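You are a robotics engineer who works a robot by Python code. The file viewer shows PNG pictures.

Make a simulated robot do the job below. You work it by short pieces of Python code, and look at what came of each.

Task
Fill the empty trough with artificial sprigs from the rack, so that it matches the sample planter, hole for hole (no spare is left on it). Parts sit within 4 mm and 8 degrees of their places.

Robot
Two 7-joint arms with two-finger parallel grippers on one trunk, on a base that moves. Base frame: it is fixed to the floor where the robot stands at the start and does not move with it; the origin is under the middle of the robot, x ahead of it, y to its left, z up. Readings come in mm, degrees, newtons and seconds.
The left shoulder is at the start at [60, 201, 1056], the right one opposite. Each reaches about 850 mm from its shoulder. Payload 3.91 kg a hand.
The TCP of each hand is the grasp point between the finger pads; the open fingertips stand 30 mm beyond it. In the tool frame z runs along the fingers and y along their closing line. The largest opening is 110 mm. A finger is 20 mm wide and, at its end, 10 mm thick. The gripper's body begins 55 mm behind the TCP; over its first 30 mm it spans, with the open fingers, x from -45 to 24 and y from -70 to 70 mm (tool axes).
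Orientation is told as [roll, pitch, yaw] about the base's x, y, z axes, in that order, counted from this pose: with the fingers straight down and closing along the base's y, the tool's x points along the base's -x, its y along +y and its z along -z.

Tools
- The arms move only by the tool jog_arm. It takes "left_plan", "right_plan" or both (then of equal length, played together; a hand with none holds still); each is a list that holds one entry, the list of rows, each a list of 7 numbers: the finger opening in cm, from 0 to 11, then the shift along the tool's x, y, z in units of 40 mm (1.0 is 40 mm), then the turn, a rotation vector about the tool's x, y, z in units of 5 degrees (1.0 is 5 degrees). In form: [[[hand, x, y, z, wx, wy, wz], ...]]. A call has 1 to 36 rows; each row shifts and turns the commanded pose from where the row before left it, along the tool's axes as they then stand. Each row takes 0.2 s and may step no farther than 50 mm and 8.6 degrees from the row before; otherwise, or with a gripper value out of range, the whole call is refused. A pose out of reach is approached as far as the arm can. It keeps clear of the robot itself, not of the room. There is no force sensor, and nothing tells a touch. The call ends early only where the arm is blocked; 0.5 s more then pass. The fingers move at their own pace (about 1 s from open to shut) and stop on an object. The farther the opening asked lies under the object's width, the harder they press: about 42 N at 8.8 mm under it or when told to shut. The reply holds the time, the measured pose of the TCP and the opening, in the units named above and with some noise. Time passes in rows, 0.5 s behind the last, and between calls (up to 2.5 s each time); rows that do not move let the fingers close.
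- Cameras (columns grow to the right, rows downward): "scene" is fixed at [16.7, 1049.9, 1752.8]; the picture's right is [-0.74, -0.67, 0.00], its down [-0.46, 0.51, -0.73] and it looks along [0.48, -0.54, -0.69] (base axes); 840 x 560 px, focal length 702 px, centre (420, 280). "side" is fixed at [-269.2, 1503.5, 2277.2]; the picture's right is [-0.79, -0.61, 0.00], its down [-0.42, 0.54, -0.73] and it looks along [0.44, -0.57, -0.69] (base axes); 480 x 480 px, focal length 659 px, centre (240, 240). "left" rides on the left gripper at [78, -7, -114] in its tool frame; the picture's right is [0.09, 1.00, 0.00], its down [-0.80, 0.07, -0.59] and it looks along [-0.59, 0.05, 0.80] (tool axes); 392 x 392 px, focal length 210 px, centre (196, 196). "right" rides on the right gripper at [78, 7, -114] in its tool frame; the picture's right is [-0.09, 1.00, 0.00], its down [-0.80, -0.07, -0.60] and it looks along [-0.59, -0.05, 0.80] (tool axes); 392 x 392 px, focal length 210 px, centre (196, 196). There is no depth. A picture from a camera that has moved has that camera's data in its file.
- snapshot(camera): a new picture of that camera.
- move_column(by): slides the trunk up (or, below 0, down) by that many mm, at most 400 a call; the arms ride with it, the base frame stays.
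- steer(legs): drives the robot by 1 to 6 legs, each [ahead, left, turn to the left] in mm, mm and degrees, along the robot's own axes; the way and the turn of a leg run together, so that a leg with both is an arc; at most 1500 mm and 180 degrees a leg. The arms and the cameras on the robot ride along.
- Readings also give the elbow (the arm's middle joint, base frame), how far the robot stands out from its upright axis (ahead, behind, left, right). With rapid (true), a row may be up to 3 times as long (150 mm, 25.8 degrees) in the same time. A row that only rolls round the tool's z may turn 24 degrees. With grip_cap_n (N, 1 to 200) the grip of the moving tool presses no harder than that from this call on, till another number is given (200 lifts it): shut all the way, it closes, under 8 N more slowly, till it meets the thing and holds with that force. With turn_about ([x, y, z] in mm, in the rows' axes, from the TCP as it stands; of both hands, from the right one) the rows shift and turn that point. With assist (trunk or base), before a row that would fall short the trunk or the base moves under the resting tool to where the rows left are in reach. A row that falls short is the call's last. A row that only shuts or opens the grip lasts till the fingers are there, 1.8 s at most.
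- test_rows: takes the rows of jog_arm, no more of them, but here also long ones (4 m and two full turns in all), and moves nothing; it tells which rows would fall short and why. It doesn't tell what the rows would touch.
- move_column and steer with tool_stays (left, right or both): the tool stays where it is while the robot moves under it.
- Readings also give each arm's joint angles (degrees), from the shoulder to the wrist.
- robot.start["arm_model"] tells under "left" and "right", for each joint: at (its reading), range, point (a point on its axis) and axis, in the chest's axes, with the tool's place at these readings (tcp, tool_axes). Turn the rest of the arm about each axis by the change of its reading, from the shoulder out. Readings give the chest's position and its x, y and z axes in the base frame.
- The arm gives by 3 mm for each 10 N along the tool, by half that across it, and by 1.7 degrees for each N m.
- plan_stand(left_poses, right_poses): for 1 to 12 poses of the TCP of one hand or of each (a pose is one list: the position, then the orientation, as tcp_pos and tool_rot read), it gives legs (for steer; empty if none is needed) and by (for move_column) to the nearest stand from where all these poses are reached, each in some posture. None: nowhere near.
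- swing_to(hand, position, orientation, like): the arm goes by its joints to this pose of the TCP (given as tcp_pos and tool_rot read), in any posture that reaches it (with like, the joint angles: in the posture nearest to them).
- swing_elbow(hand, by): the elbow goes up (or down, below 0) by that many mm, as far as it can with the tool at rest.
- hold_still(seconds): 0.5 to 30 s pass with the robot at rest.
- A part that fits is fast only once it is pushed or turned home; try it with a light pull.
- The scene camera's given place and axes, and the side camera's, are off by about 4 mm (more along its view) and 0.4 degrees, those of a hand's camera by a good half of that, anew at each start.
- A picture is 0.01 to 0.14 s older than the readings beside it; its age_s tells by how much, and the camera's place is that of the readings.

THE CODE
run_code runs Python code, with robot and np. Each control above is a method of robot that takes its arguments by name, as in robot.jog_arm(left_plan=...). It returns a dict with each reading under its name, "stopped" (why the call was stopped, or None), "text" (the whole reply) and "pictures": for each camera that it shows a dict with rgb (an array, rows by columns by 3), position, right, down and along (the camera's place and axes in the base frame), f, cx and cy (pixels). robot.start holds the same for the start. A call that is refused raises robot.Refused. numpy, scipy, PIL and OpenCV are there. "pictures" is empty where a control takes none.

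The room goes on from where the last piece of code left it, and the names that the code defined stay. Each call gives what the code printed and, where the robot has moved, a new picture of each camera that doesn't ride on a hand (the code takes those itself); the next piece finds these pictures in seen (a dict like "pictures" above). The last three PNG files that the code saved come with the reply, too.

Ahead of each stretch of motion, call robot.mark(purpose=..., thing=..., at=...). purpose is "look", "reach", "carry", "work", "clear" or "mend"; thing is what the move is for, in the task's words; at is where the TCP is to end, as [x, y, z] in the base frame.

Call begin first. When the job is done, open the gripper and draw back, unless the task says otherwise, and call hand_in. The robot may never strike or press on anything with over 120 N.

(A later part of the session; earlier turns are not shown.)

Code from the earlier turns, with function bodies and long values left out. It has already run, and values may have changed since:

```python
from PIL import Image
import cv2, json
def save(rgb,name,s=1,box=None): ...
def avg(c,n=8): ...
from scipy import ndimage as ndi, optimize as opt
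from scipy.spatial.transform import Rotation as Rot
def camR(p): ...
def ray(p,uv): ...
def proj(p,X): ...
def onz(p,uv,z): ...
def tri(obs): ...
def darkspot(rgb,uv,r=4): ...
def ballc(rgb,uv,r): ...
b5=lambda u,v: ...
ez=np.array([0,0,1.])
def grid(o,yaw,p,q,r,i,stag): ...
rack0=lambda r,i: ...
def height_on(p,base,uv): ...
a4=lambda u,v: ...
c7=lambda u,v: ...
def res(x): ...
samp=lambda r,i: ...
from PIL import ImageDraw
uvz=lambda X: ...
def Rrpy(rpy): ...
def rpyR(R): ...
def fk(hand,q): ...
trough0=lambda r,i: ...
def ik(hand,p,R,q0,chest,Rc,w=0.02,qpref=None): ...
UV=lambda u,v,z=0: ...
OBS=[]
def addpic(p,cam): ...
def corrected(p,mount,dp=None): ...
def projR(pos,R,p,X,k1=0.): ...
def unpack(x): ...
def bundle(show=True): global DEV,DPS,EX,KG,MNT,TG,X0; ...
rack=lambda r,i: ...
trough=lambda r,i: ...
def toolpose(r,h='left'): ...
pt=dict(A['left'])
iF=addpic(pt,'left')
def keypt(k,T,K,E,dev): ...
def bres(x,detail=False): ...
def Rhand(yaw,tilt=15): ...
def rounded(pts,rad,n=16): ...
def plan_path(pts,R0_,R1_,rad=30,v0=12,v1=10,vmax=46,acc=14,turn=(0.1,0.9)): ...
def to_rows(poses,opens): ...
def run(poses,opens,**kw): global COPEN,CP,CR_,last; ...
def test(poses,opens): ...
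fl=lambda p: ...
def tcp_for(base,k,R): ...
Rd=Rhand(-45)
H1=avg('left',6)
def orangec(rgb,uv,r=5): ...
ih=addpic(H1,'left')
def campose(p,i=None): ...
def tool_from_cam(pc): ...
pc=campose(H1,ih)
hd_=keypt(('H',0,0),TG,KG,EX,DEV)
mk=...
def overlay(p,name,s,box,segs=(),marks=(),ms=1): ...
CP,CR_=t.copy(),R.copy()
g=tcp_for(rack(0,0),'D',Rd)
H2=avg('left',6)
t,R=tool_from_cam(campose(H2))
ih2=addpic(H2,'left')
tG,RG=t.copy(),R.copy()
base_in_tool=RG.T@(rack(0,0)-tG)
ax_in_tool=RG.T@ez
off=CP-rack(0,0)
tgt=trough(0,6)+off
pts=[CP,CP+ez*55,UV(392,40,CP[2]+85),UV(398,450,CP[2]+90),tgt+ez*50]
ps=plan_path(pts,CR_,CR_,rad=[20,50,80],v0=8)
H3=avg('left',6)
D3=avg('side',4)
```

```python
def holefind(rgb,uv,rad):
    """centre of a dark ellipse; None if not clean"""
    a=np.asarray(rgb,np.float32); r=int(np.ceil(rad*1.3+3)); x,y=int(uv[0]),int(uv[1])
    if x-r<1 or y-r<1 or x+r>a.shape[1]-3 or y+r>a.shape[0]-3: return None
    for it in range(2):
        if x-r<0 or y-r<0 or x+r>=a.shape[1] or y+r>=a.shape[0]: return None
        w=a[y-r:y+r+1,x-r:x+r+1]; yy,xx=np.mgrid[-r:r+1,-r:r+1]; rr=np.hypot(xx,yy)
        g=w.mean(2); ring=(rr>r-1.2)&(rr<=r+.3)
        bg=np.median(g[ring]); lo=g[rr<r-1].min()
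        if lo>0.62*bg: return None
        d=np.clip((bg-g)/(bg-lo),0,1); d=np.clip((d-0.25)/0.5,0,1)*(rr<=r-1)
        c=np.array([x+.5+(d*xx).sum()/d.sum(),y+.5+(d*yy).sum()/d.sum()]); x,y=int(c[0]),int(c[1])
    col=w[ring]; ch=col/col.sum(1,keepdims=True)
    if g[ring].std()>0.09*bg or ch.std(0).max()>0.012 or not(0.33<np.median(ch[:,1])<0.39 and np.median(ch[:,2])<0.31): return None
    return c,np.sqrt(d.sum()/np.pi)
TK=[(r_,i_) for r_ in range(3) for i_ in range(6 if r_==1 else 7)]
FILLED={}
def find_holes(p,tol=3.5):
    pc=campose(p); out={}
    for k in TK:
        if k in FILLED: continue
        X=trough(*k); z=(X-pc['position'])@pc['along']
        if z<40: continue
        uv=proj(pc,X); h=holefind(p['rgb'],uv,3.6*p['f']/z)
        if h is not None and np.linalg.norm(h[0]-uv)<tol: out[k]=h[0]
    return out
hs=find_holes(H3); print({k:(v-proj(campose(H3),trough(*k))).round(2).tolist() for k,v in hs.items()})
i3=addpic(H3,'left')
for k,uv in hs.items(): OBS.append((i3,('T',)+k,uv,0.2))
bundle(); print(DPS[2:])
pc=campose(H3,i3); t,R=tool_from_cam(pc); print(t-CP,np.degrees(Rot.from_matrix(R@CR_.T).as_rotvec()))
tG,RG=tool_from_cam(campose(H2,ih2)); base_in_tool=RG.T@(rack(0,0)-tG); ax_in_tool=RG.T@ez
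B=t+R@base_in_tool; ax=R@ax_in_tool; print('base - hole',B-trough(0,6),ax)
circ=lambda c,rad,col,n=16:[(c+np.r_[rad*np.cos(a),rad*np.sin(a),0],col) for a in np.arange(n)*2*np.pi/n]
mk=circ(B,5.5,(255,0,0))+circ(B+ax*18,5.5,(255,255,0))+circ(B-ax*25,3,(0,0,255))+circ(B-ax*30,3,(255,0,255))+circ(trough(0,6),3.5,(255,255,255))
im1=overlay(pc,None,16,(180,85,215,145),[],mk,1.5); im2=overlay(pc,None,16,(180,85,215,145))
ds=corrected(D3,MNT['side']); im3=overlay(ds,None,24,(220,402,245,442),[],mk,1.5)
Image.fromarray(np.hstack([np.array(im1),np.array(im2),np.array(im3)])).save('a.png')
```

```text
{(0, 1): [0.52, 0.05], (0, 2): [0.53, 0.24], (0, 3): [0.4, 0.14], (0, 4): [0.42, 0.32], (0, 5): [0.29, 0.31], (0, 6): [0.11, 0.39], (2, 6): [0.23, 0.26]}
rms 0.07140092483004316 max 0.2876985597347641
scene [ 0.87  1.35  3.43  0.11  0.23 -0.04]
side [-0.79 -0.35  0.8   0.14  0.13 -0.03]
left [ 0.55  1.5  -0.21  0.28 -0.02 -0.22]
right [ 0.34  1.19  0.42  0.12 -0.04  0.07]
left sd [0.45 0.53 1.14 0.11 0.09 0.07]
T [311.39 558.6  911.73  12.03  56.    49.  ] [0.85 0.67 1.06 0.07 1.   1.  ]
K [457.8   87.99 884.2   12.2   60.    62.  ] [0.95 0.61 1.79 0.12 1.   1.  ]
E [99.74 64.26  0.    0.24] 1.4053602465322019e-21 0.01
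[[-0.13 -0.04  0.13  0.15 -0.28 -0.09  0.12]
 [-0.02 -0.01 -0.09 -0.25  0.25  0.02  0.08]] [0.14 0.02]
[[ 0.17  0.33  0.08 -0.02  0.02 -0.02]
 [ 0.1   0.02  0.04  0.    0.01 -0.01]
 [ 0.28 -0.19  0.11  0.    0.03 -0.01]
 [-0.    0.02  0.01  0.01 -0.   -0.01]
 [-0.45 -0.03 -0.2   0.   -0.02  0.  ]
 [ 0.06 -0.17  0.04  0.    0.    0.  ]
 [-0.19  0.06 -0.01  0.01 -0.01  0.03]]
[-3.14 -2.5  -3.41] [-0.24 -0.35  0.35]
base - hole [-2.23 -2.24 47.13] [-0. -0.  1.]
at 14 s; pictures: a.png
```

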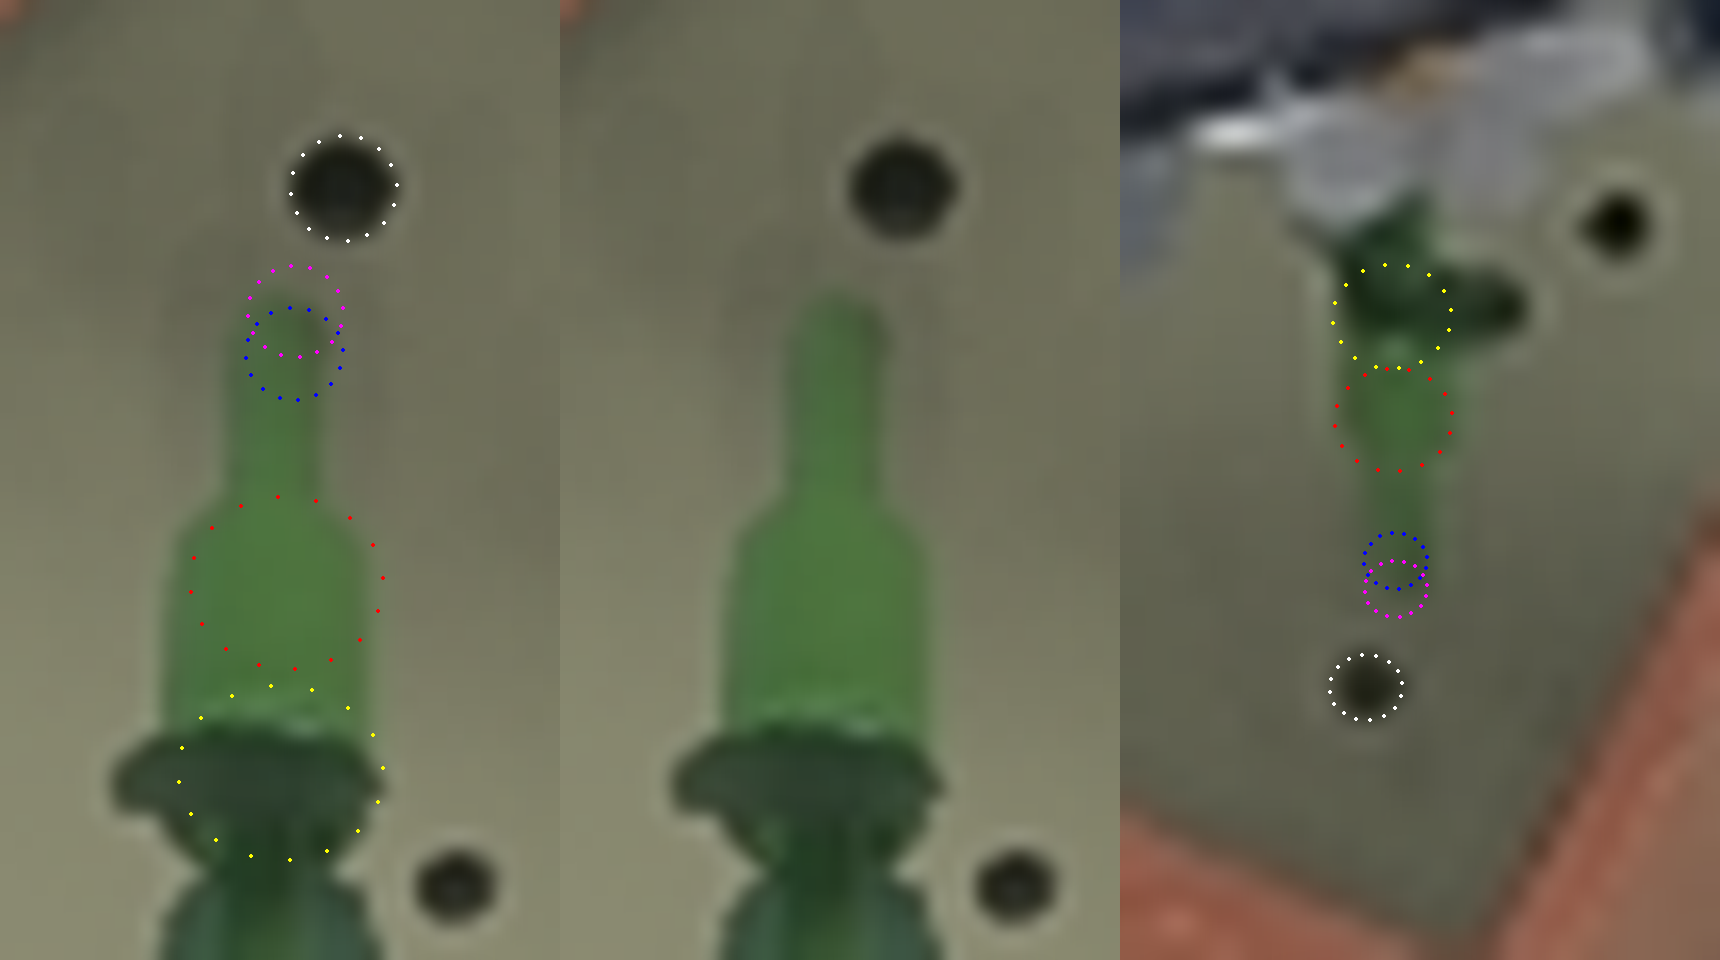

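```python
from scipy.special import erf
def sil(pc,B,ax,uu,vv,L,rp,rc,Hc=17.,tipr=None):
    d=np.stack([(uu-pc['cx'])/pc['f'],(vv-pc['cy'])/pc['f'],np.ones_like(uu)],-1)@camR(pc); o=pc['position']
    d=d/(d@ax)[...,None]; p0=o-B+d*(-(o-B)@ax)   # ray at height 0 (rel. to B)
    e=d-ax                                        # sideways drift per mm of height
    def dist(h0,h1):
        h=np.clip(-(p0*e).sum(-1)/(e*e).sum(-1),h0,h1); return np.linalg.norm(p0+e*h[...,None],axis=-1)
    dn=d/np.linalg.norm(d,axis=-1,keepdims=True); c=B-ax*(L-rp)-o
    ds_=np.linalg.norm(c-dn*(dn@c)[...,None],axis=-1)-rp
    return np.minimum(np.minimum(dist(0,Hc)-rc,dist(-L+rp,0)-rp),ds_)
PIN=dict(L=30.,rp=2.9,rc=5.4)
def fit_pin(pc,B0,ax0,hp,fitshape=False,hmax=6,show=None,x0=(0,0)):
    """B0, ax0: expected collar foot and axis; the sprig may swing about a point hp above the foot"""
    a=np.asarray(pc['rgb'],float); g=(a[...,1]-a[...,0])/(a[...,1]+a[...,0]+10)
    f=(B0-pc['position']); f=f-ax0*(f@ax0); f/=np.linalg.norm(f); s=np.cross(ax0,f)
    def pose(x):
        B=B0+f*x[0]+s*x[1]; ax=B0+ax0*hp-B; return B,ax/np.linalg.norm(ax)
    x=np.r_[x0,PIN['L'],PIN['rp'],PIN['rc']] if fitshape else np.array(x0,float)
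    sc=pc['f']/((B0-pc['position'])@pc['along'])
    for it,(marg,sg) in enumerate([(7,1.5),(4,0.8),(3.5,0.8)]):
        B,ax=pose(x); u0=proj(pc,B-ax*PIN['L']); u1=proj(pc,B+ax*hmax)
        lo=np.floor(np.minimum(u0,u1)-16).astype(int); hi=np.ceil(np.maximum(u0,u1)+16).astype(int)
        vv,uu=np.mgrid[lo[1]:hi[1],lo[0]:hi[0]]+.5; G=g[lo[1]:hi[1],lo[0]:hi[0]]
        dirn=(u1-u0)/np.linalg.norm(u1-u0)
        m=(sil(pc,B,ax,uu,vv,**PIN)*sc<marg)&((uu-u1[0])*dirn[0]+(vv-u1[1])*dirn[1]<0)
        m&=(a[lo[1]:hi[1],lo[0]:hi[0]].mean(2)>45)|(G>0.12)
        def model(x):
            B,ax=pose(x); kw=dict(L=x[2],rp=x[3],rc=x[4]) if fitshape else PIN
            return 0.5-0.5*erf(sil(pc,B,ax,uu[m],vv[m],**kw)*sc/(sg*1.414))
        def res(y): return y[-2]+y[-1]*model(y[:-2])-G[m]
        o=opt.least_squares(res,np.r_[x,0,0.22],loss='soft_l1',f_scale=0.02); x=o.x[:-2]
    B,ax=pose(x)
    return B,ax,x,np.sqrt((o.fun**2).mean()),o.x[-2:]
B2,ax2,x,rms,lv=fit_pin(pc,B,ax,72,True); print(x,rms,lv)
PIN.update(L=x[2],rp=x[3],rc=x[4])
def showpin(pc,B,ax,hole,name='a.png',extra=None):
    mk=circ(B,PIN['rc'],(255,0,0))+circ(B-ax*(PIN['L']-PIN['rp']),PIN['rp'],(255,0,255),10)+circ(hole,3.5,(255,255,255))
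    c=proj(pc,B-ax*12).astype(int); box=(c[0]-20,c[1]-34,c[0]+20,c[1]+30)
    im1=overlay(pc,None,10,box,[],mk,1.2); full=Image.fromarray(np.clip(pc['rgb'][0:245],0,255).astype(np.uint8)).resize((1024,640),Image.LANCZOS)
    Image.fromarray(np.hstack([np.array(im1),np.array(full)])).save(name)
showpin(pc,B2,ax2,trough(0,6))
print('tip-hole',B2-ax2*PIN['L']-trough(0,6),'axis',np.degrees(ax2[:2]))
```

```text
[-0.25 -0.9  27.13  2.5   5.47] 0.011022795361068578 [0.01 0.17]
tip-hole [-3.03 -3.13 19.99] axis [0.31 0.48]
at 14 s; pictures: a.png
```

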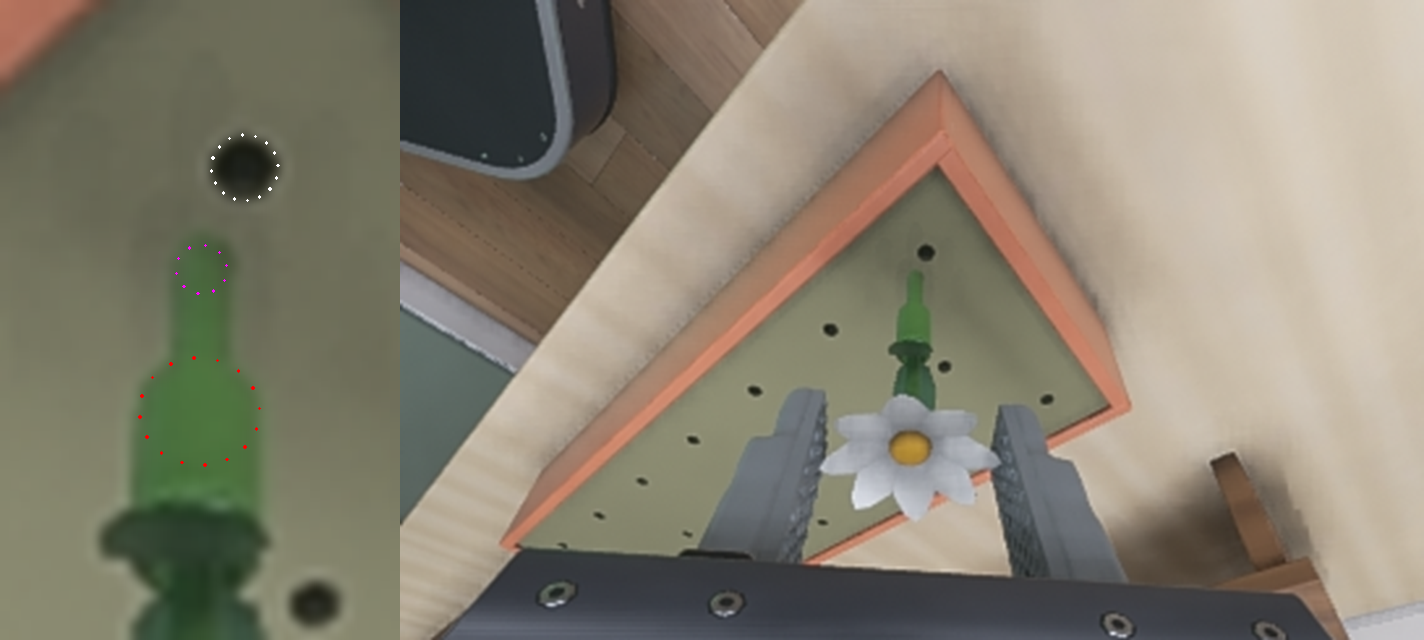

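```python
H4=avg('left',4); print(H4['position']-H3['position'],np.degrees(Rot.from_matrix(camR(H4).T@camR(H3)).as_rotvec()))
def local_cam(p):
    """hand camera pose, refined on the trough's holes in this picture"""
    hs=find_holes(p)
    def f(dp):
        pc=corrected(p,MNT['left'],dp)
        return np.r_[np.ravel([(proj(pc,trough(*k))-uv)/0.2 for k,uv in hs.items()]),dp/[.4,.4,.4,.05,.05,.05]]
    o=opt.least_squares(f,np.zeros(6),loss='soft_l1'); return corrected(p,MNT['left'],o.x),hs,o.x
PIN.update(L=28.5,rp=2.6,rc=5.45)
def measure(hole,hp,name='a.png',n=4,x0=(0,0),hmax=6):
    global HP
    HP=p=avg('left',n); pc,hs,dp=local_cam(p); t,R=tool_from_cam(pc)
    bt=base_in_tool.copy(); at=ax_in_tool.copy()
    bt[1]=0; at[1]=0
    B,ax,x,rms,lv=fit_pin(pc,t+R@bt,R@at,hp,x0=x0,hmax=hmax)
    tip=B-ax*PIN['L']
    print(f'holes {len(hs)} dp',dp[:3],'fit',x,round(rms,3),lv,'tip-hole',tip-hole,'foot-hole',B-hole,'tilt',np.degrees(ax[:2]),'tool-cmd',t-CP)
    showpin(pc,B,ax,hole,name)
    return t,R,B,ax,tip
hole=trough(0,6)
t,R,B,ax,tip=measure(hole,72)
CR_=Rot.from_rotvec(np.radians([-0.23,-0.2,0.15])).as_matrix()@CR_; CP=t.copy()
d=hole+ez*4-tip
robot.mark(purpose='carry',thing='daisy sprig',at=fl(CP+d-ez*32))
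ps=[(CP+d*np.array([.7,.7,.55]),CR_),(CP+d,CR_)]
r=run(ps,0)
t,R,B,ax,tip=measure(hole,72,'b.png')
```

```text
[0. 0. 0.] [0. 0. 0.]
holes 7 dp [-0.2   0.01 -0.01] fit [ 0.17 -0.22] 0.013 [0.01 0.17] tip-hole [-2.52 -3.32 18.63] foot-hole [-2.6  -3.17 47.13] tilt [-0.15  0.3 ] tool-cmd [-3.15 -2.53 -3.41]
t=14.6 rows=2 meas-cmd [ 0.17  1.91 -0.32] rot [-0.15 -0.03  0.1 ] open 47.5 q [-16, -49, -92, 62, -34, 86, -86] 
holes 5 dp [-0.18 -0.28 -0.14] fit [-0.48 -0.27] 0.015 [0.01 0.16] tip-hole [-0.79  1.38  4.39] foot-hole [-0.6   1.46 32.89] tilt [0.38 0.17] tool-cmd [0.15 1.16 0.39]
at 15 s; pictures: scene, side, a.png, b.png
```

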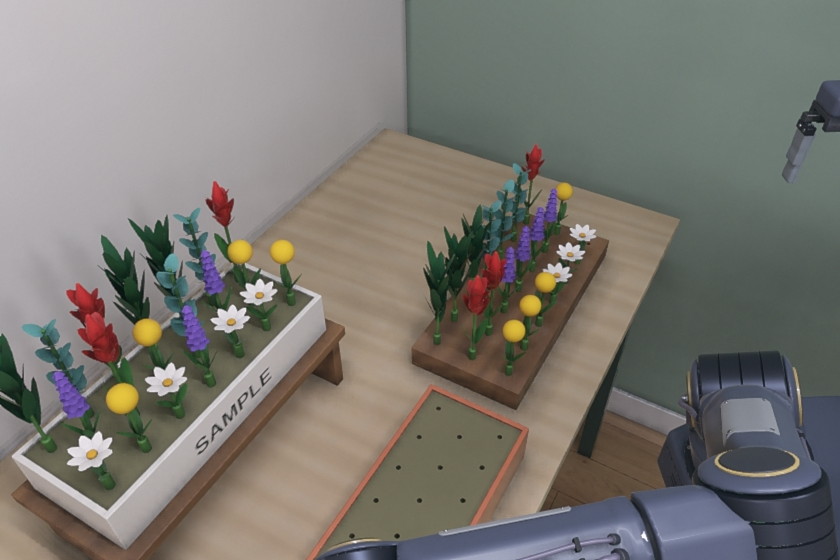

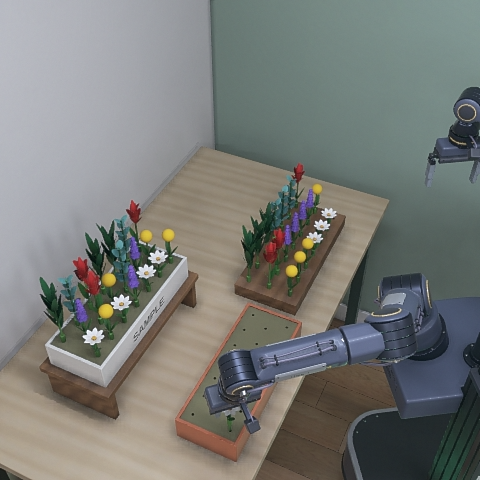

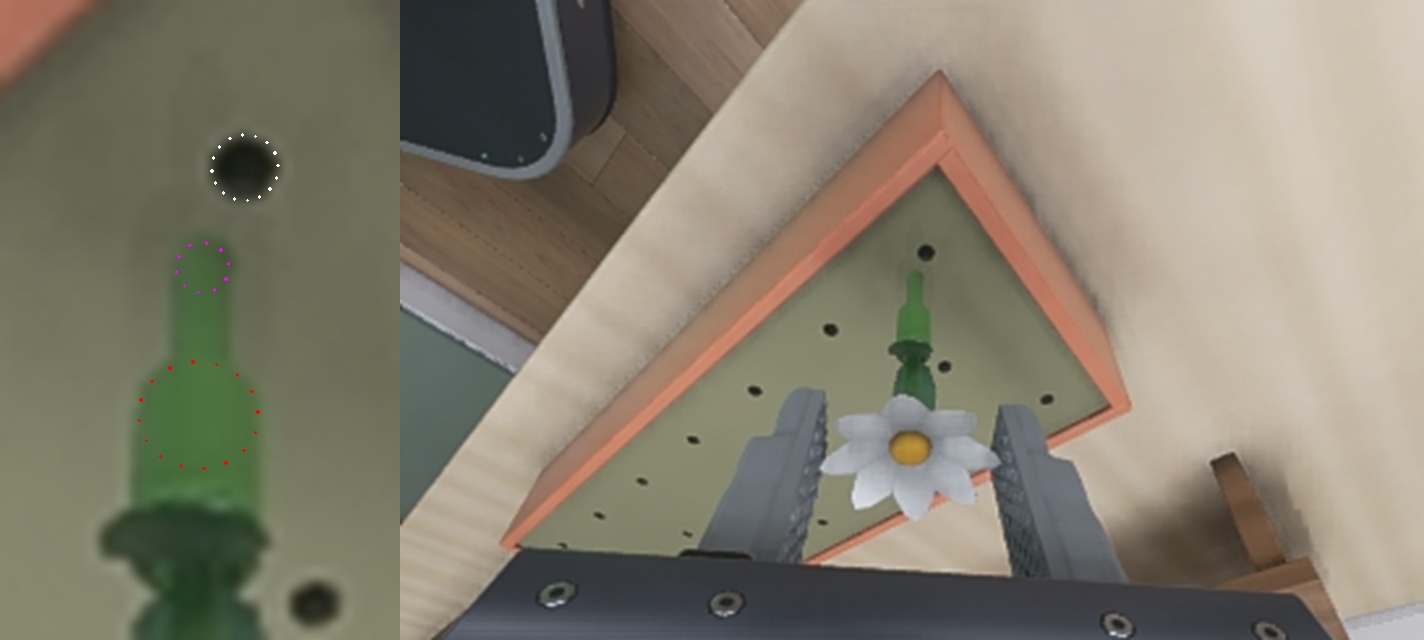

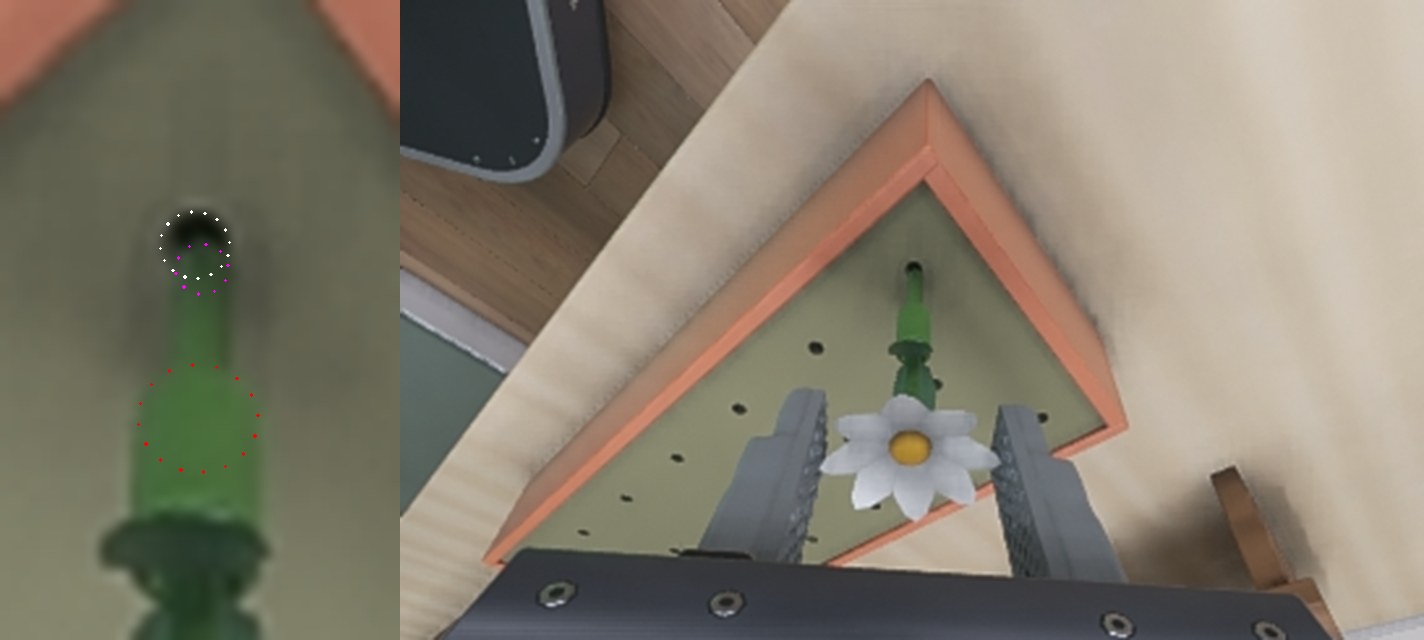

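```python
dxy=np.array([0.55,-1.25,0])
robot.mark(purpose='carry',thing='daisy sprig',at=fl(CP+dxy-ez*33))
p0=CP+dxy
ps=[(p0-ez*z,CR_) for z in (2,5,9,15)]
r=run(ps,0)
t,R,B,ax,tip=measure(hole,72,'a.png')
```

```text
t=15.7 rows=4 meas-cmd [0.42 2.26 0.08] rot [-0.15 -0.03  0.1 ] open 47.5 q [-16, -50, -92, 64, -35, 84, -85] 
holes 5 dp [ 0.53 -0.46  0.86] fit [ 2.07 -0.34] 0.03 [0.02 0.17] tip-hole [  3.46  -2.2  -11.55] foot-hole [ 2.75 -1.53 16.94] tilt [-1.44  1.33] tool-cmd [ 0.66  0.9  -0.58]
at 16 s; pictures: scene, side, a.png
```

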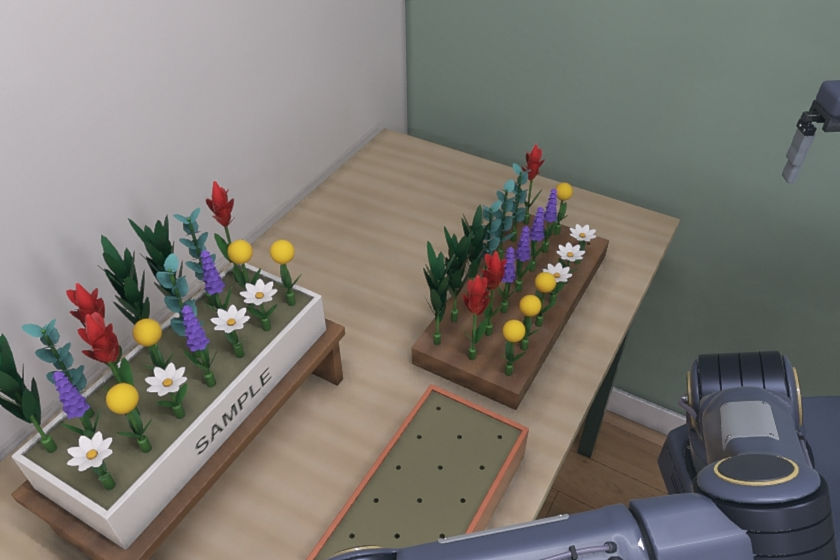

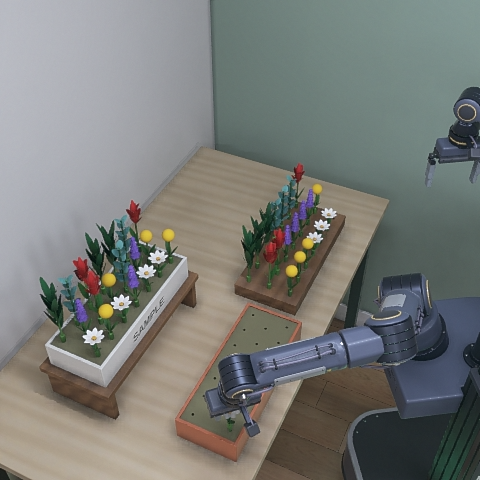

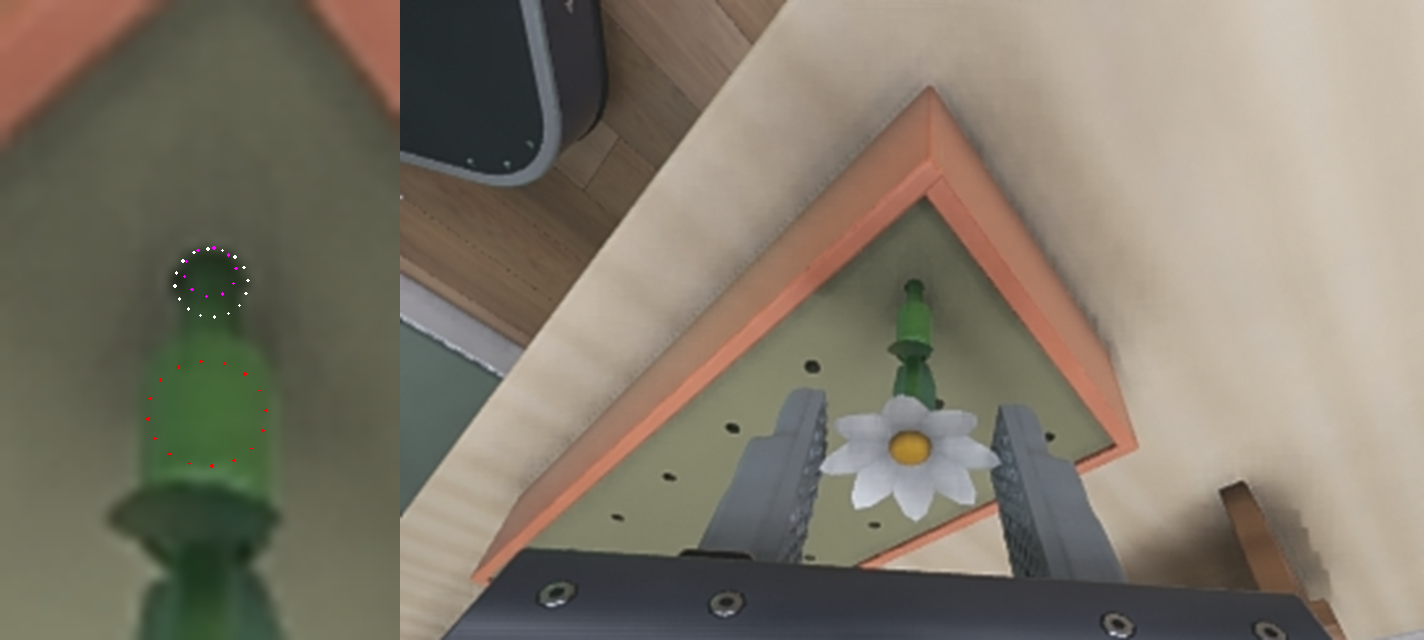

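```python
zseat=CP[2]-17.5
robot.mark(purpose='work',thing='daisy sprig',at=fl([CP[0],CP[1],zseat]))
p0=CP.copy()
ps=[(p0-ez*z,CR_) for z in (6,12,16,18.5,20.5)]
r=run(ps,0)
def look(name='a.png',hole=None,n=4):
    global HP
    HP=p=avg('left',n); pc=campose(p); t,R=tool_from_cam(pc)
    B=t+R@base_in_tool
    print('tool-cmd',t-CP,np.degrees(Rot.from_matrix(R@CR_.T).as_rotvec()),'foot (if no slip)-hole',B-hole)
    mk=circ(hole,PIN['rc'],(255,0,0))+circ(hole+ez*18,PIN['rc'],(255,255,0))
    c=proj(pc,hole).astype(int); box=(c[0]-20,c[1]-24,c[0]+20,c[1]+40)
    im1=overlay(pc,None,10,box,[],mk,1.2); full=Image.fromarray(np.clip(pc['rgb'][0:245],0,255).astype(np.uint8)).resize((1024,640),Image.LANCZOS)
    Image.fromarray(np.hstack([np.array(im1),np.array(full)])).save(name)
    return pc,t,R
pc,t,R=look('a.png',hole)
print(orangec(HP['rgb'],(195.5,171.5),11),orangec(H3['rgb'],(195.5,171.5),11), proj(pc,hole+ez*EX[1]))
```

```text
t=16.8 rows=5 meas-cmd [0.82 3.06 2.48] rot [-0.12 -0.17  0.12] open 47.5 q [-16, -51, -93, 65, -36, 81, -85] 
tool-cmd [0.88 2.19 2.58] [-0.07 -0.27  0.07] foot (if no slip)-hole [ 1.87  1.9  -0.41]
[195.32 171.5 ] [195.35 171.61] [193.   171.92]
at 17 s; pictures: scene, side, a.png
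```

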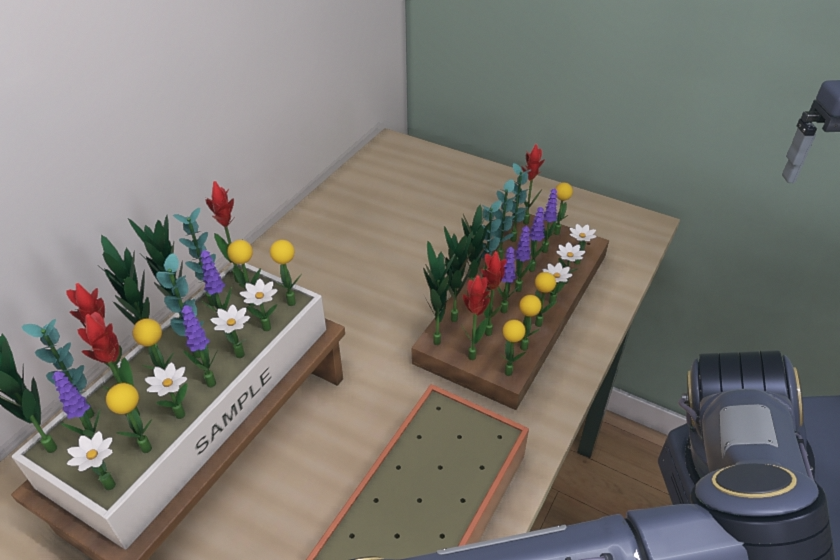

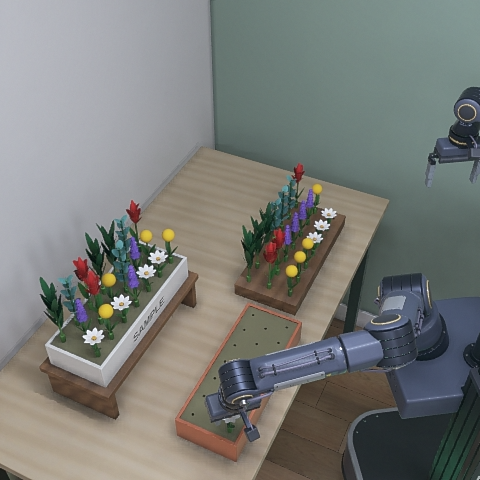

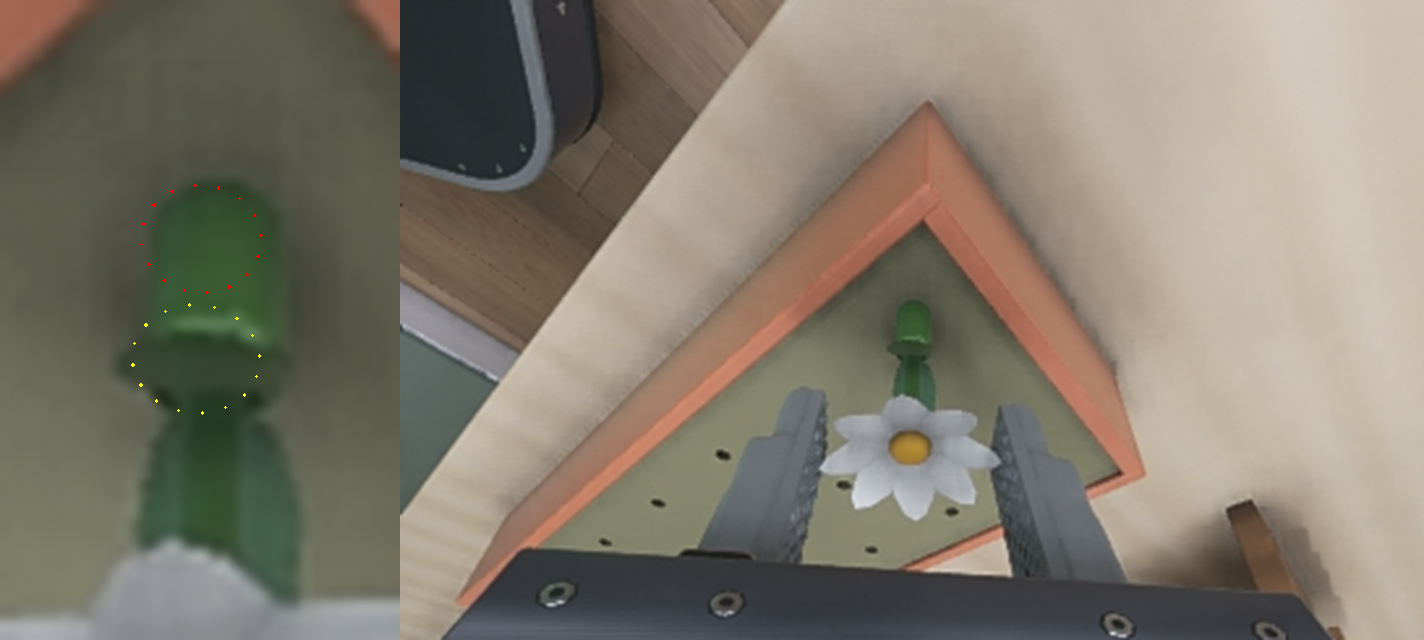

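```python
pc,hs,dp=local_cam(HP); print(hs.keys(),dp); t_press=tool_from_cam(pc)[0]
robot.mark(purpose='work',thing='daisy sprig',at=fl(CP+ez*4.5))
r=run([(CP+ez*2.5,CR_),(CP+ez*4.5,CR_)],0)
pc,t,R=look('a.png',hole)
pc,hs,dp=local_cam(HP); print(hs.keys(),dp); print('rise',tool_from_cam(pc)[0]-t_press)
print(orangec(HP['rgb'],(195.5,171.5),11))
```

```text
dict_keys([(0, 3), (0, 4), (2, 4)]) [-0.01 -0.52  0.19  0.03  0.    0.01]
t=17.7 rows=2 meas-cmd [-0.38  3.26 -1.62] rot [-0.15 -0.03  0.1 ] open 47.5 q [-16, -51, -93, 65, -36, 82, -85] 
tool-cmd [ 0.54  2.31 -0.89] [-0.08 -0.16  0.21] foot (if no slip)-hole [1.38 2.02 0.62]
dict_keys([(0, 3), (0, 4), (2, 4)]) [-0.09 -0.44  0.21  0.02  0.    0.02]
rise [-0.42  0.19  1.05]
[195.33 171.5 ]
at 18 s; pictures: scene, side, a.png
```

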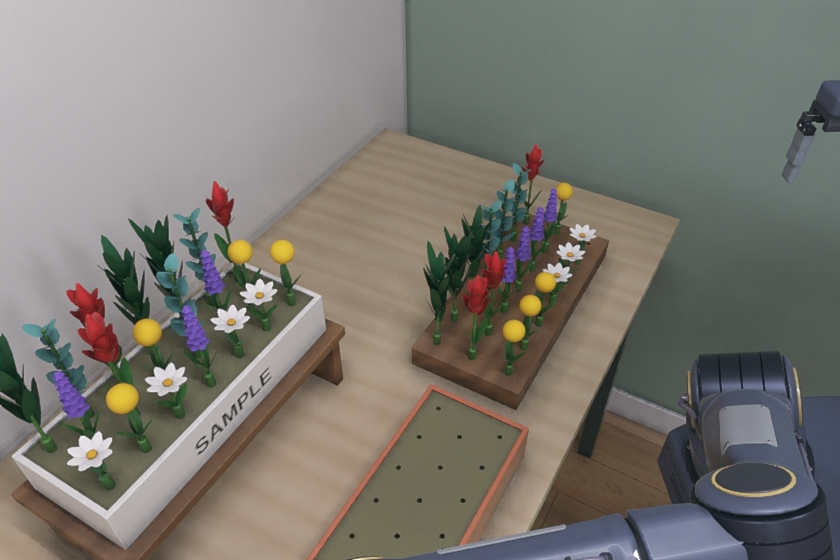

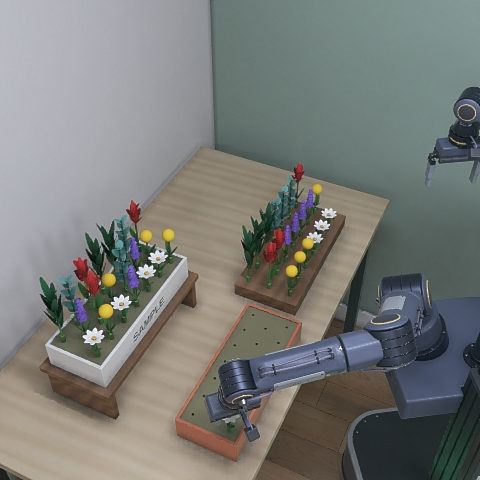

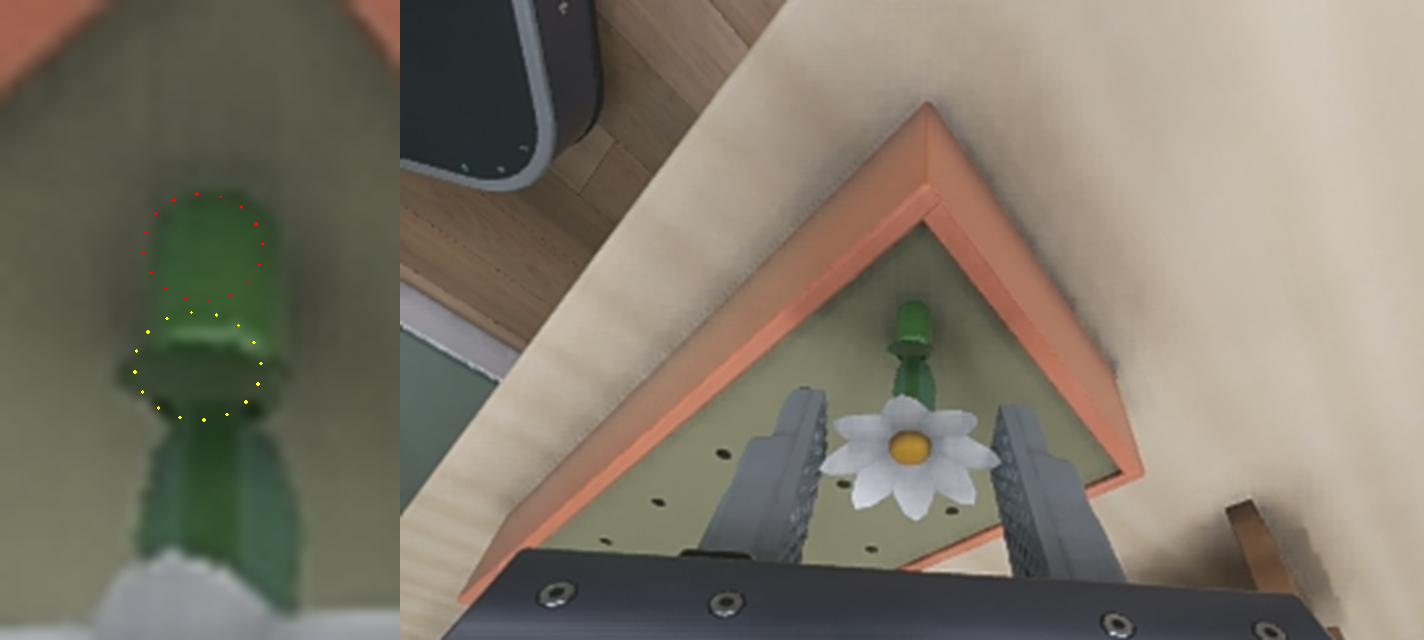

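```python
r=run([(CP+ez*1.5,CR_)],0)
pc,t,R=look('a.png',hole)
pc,hs,dp=local_cam(HP); print(hs.keys(),dp); print('rise',tool_from_cam(pc)[0]-t_press)
print(orangec(HP['rgb'],(195.5,171.5),11))
```

```text
t=18.2 rows=1 meas-cmd [ 0.22  2.36 -1.02] rot [-0.07 -0.08  0.12] open 47.5 q [-16, -51, -93, 65, -36, 82, -85] 
tool-cmd [ 1.04  0.58 -1.35] [-0.14 -0.14  0.13] foot (if no slip)-hole [1.86 0.19 1.65]
dict_keys([(0, 3), (0, 4), (2, 4)]) [ 0.17  0.29  0.13 -0.01  0.02 -0.01]
rise [ 0.39 -0.72  2.01]
[195.32 171.52]
at 18 s; pictures: scene, side, a.png
```

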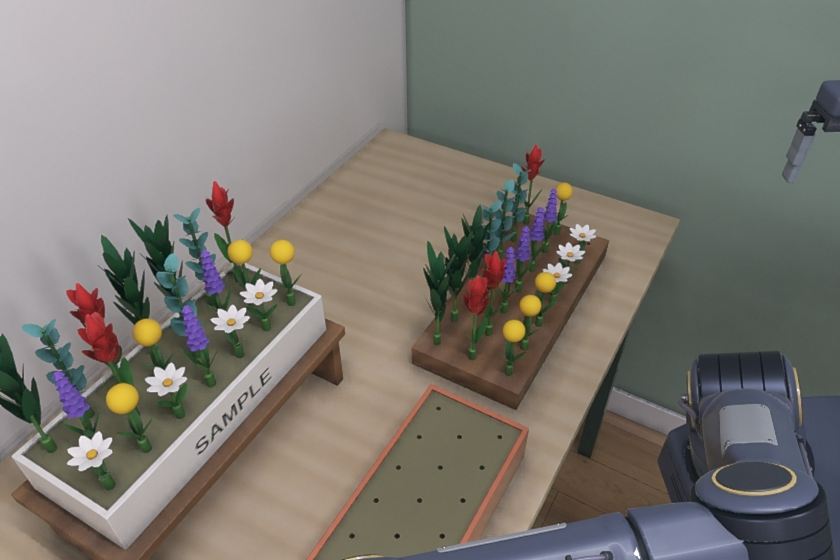

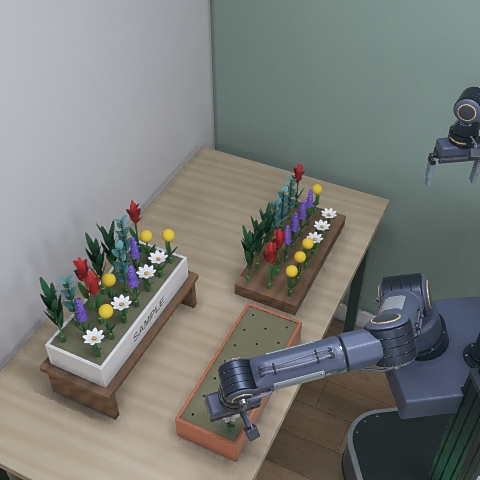

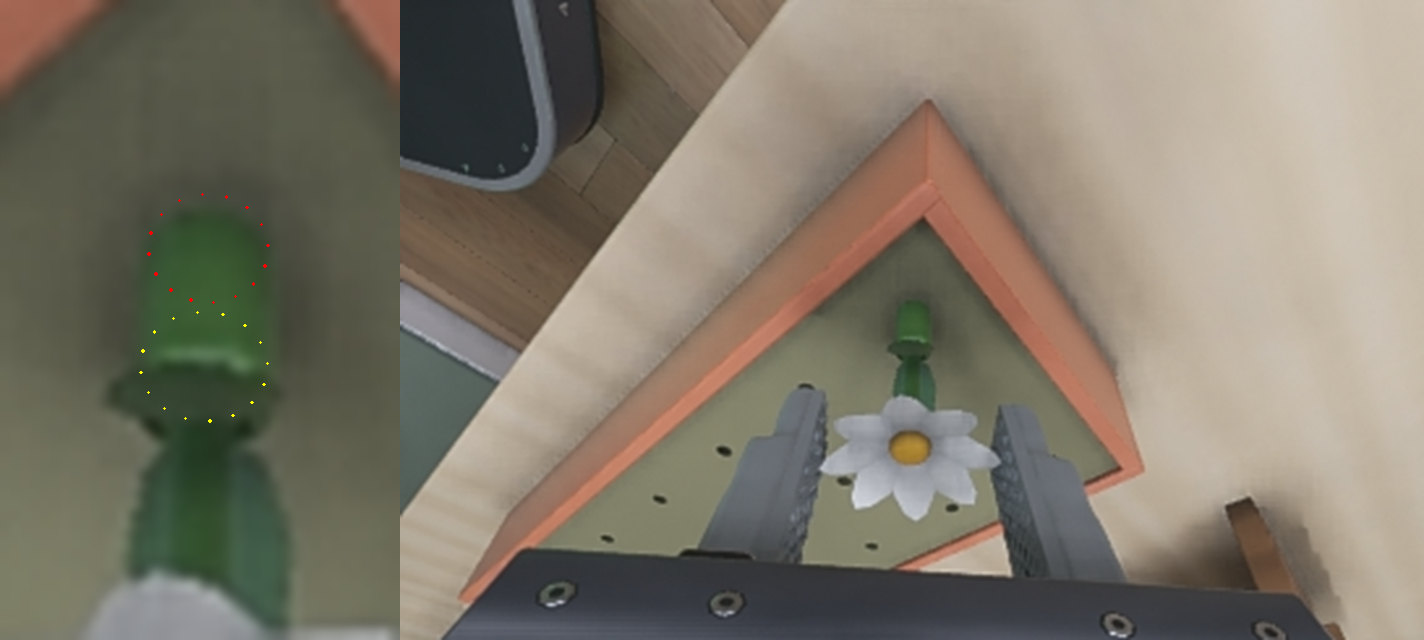

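```python
KEEP={'pull2':HP}
def img_cam(p):
    """camera place from the holes alone (orientation as read)"""
    hs=find_holes(p)
    def f(dp):
        pc=corrected(p,MNT['left'],dp)
        return np.r_[np.ravel([(proj(pc,trough(*k))-uv)/0.1 for k,uv in hs.items()]),dp/[.8,.8,.8,.06,.06,.06]]
    o=opt.least_squares(f,np.zeros(6),loss='soft_l1'); return corrected(p,MNT['left'],o.x),hs,o.x
def foot(p):
    pc,hs,dp=img_cam(p); t,R=tool_from_cam(pc); print('holes',len(hs),'dp',dp[:3],'foot',t+R@base_in_tool-hole,'tool-cmd',t-CP); return t
foot(HP)
p0=CP.copy()
robot.mark(purpose='work',thing='daisy sprig',at=fl(CP-ez*3))
r=run([(p0-ez*z,CR_) for z in (4,7,9,10.5)],0)
pc,t,R=look('a.png',hole); KEEP['press2']=HP; foot(HP)
print(orangec(HP['rgb'],(195.5,171.5),11))
```

```text
holes 3 dp [-0.08  0.84  0.63] foot [1.84 1.04 2.3 ] tool-cmd [ 0.98  1.41 -0.7 ]
t=19.5 rows=4 meas-cmd [1.32 3.26 5.68] rot [ 0.01 -0.49  0.  ] open 47.5 q [-16, -52, -93, 65, -36, 81, -85] 
tool-cmd [1.52 1.15 5.28] [ 0.07 -0.41  0.09] foot (if no slip)-hole [ 2.72  1.07 -2.2 ]
holes 2 dp [-0.23 -0.03  0.37] foot [ 2.48  0.97 -1.82] tool-cmd [1.28 1.08 5.67]
[195.21 172.89]
at 19 s; pictures: scene, side, a.png
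```

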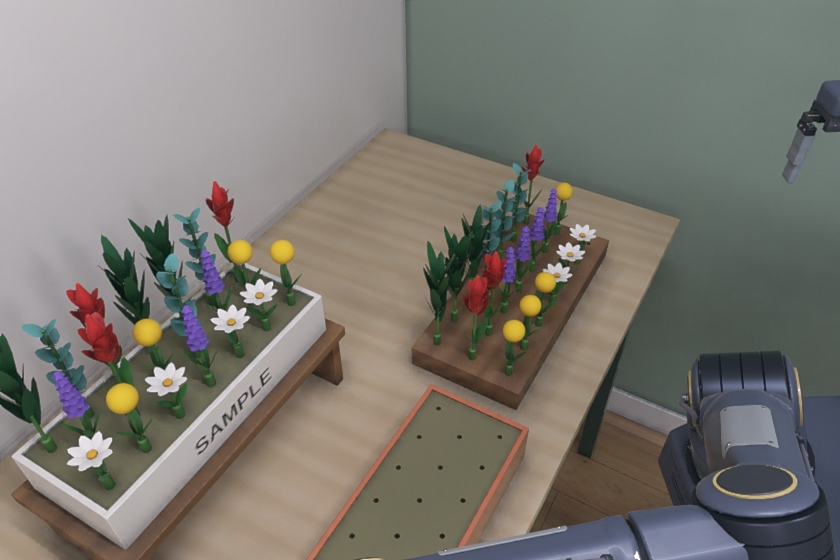

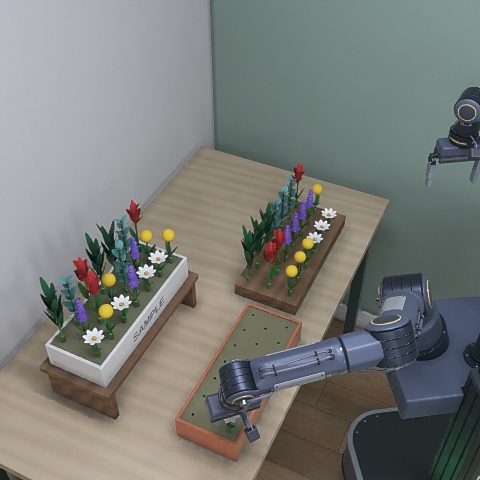

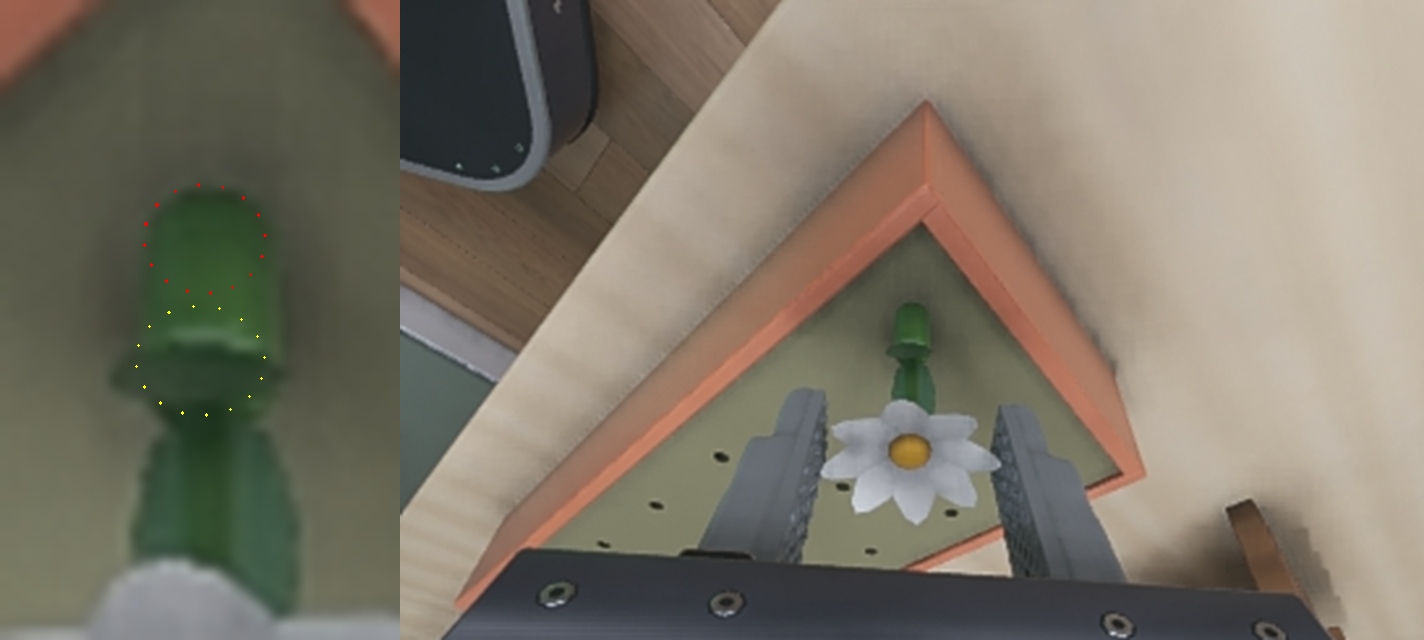

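```python
p0=CP.copy()
robot.mark(purpose='work',thing='daisy sprig',at=fl(CP+ez*9))
r=run([(p0+ez*z,CR_) for z in (4,7,9)],0)
pc,t,R=look('a.png',hole); KEEP['pull3']=HP; foot(HP)
print(orangec(HP['rgb'],(195.5,171.5),11))
for k in KEEP: print(k,{kk:v.round(2).tolist() for kk,v in find_holes(KEEP[k]).items()})
```

```text
t=20.4 rows=3 meas-cmd [ 1.12  2.06 -0.82] rot [-0.07 -0.44 -0.02] open 47.4 q [-16, -51, -92, 66, -36, 81, -85] 
tool-cmd [-0.1   1.02  0.9 ] [-0.09 -0.39  0.1 ] foot (if no slip)-hole [1.07 0.7  2.42]
holes 2 dp [ 0.67  0.05 -0.8 ] foot [1.76 0.8  1.61] tool-cmd [0.58 1.1  0.09]
[195.15 173.24]
pull2 {(0, 3): [99.53, 191.31], (0, 4): [124.12, 172.69], (2, 4): [180.66, 209.12]}
press2 {(0, 3): [98.17, 193.6], (0, 4): [122.97, 175.08]}
pull3 {(0, 3): [99.41, 191.6], (2, 4): [180.86, 209.35]}
at 20 s; pictures: scene, side, a.png
```

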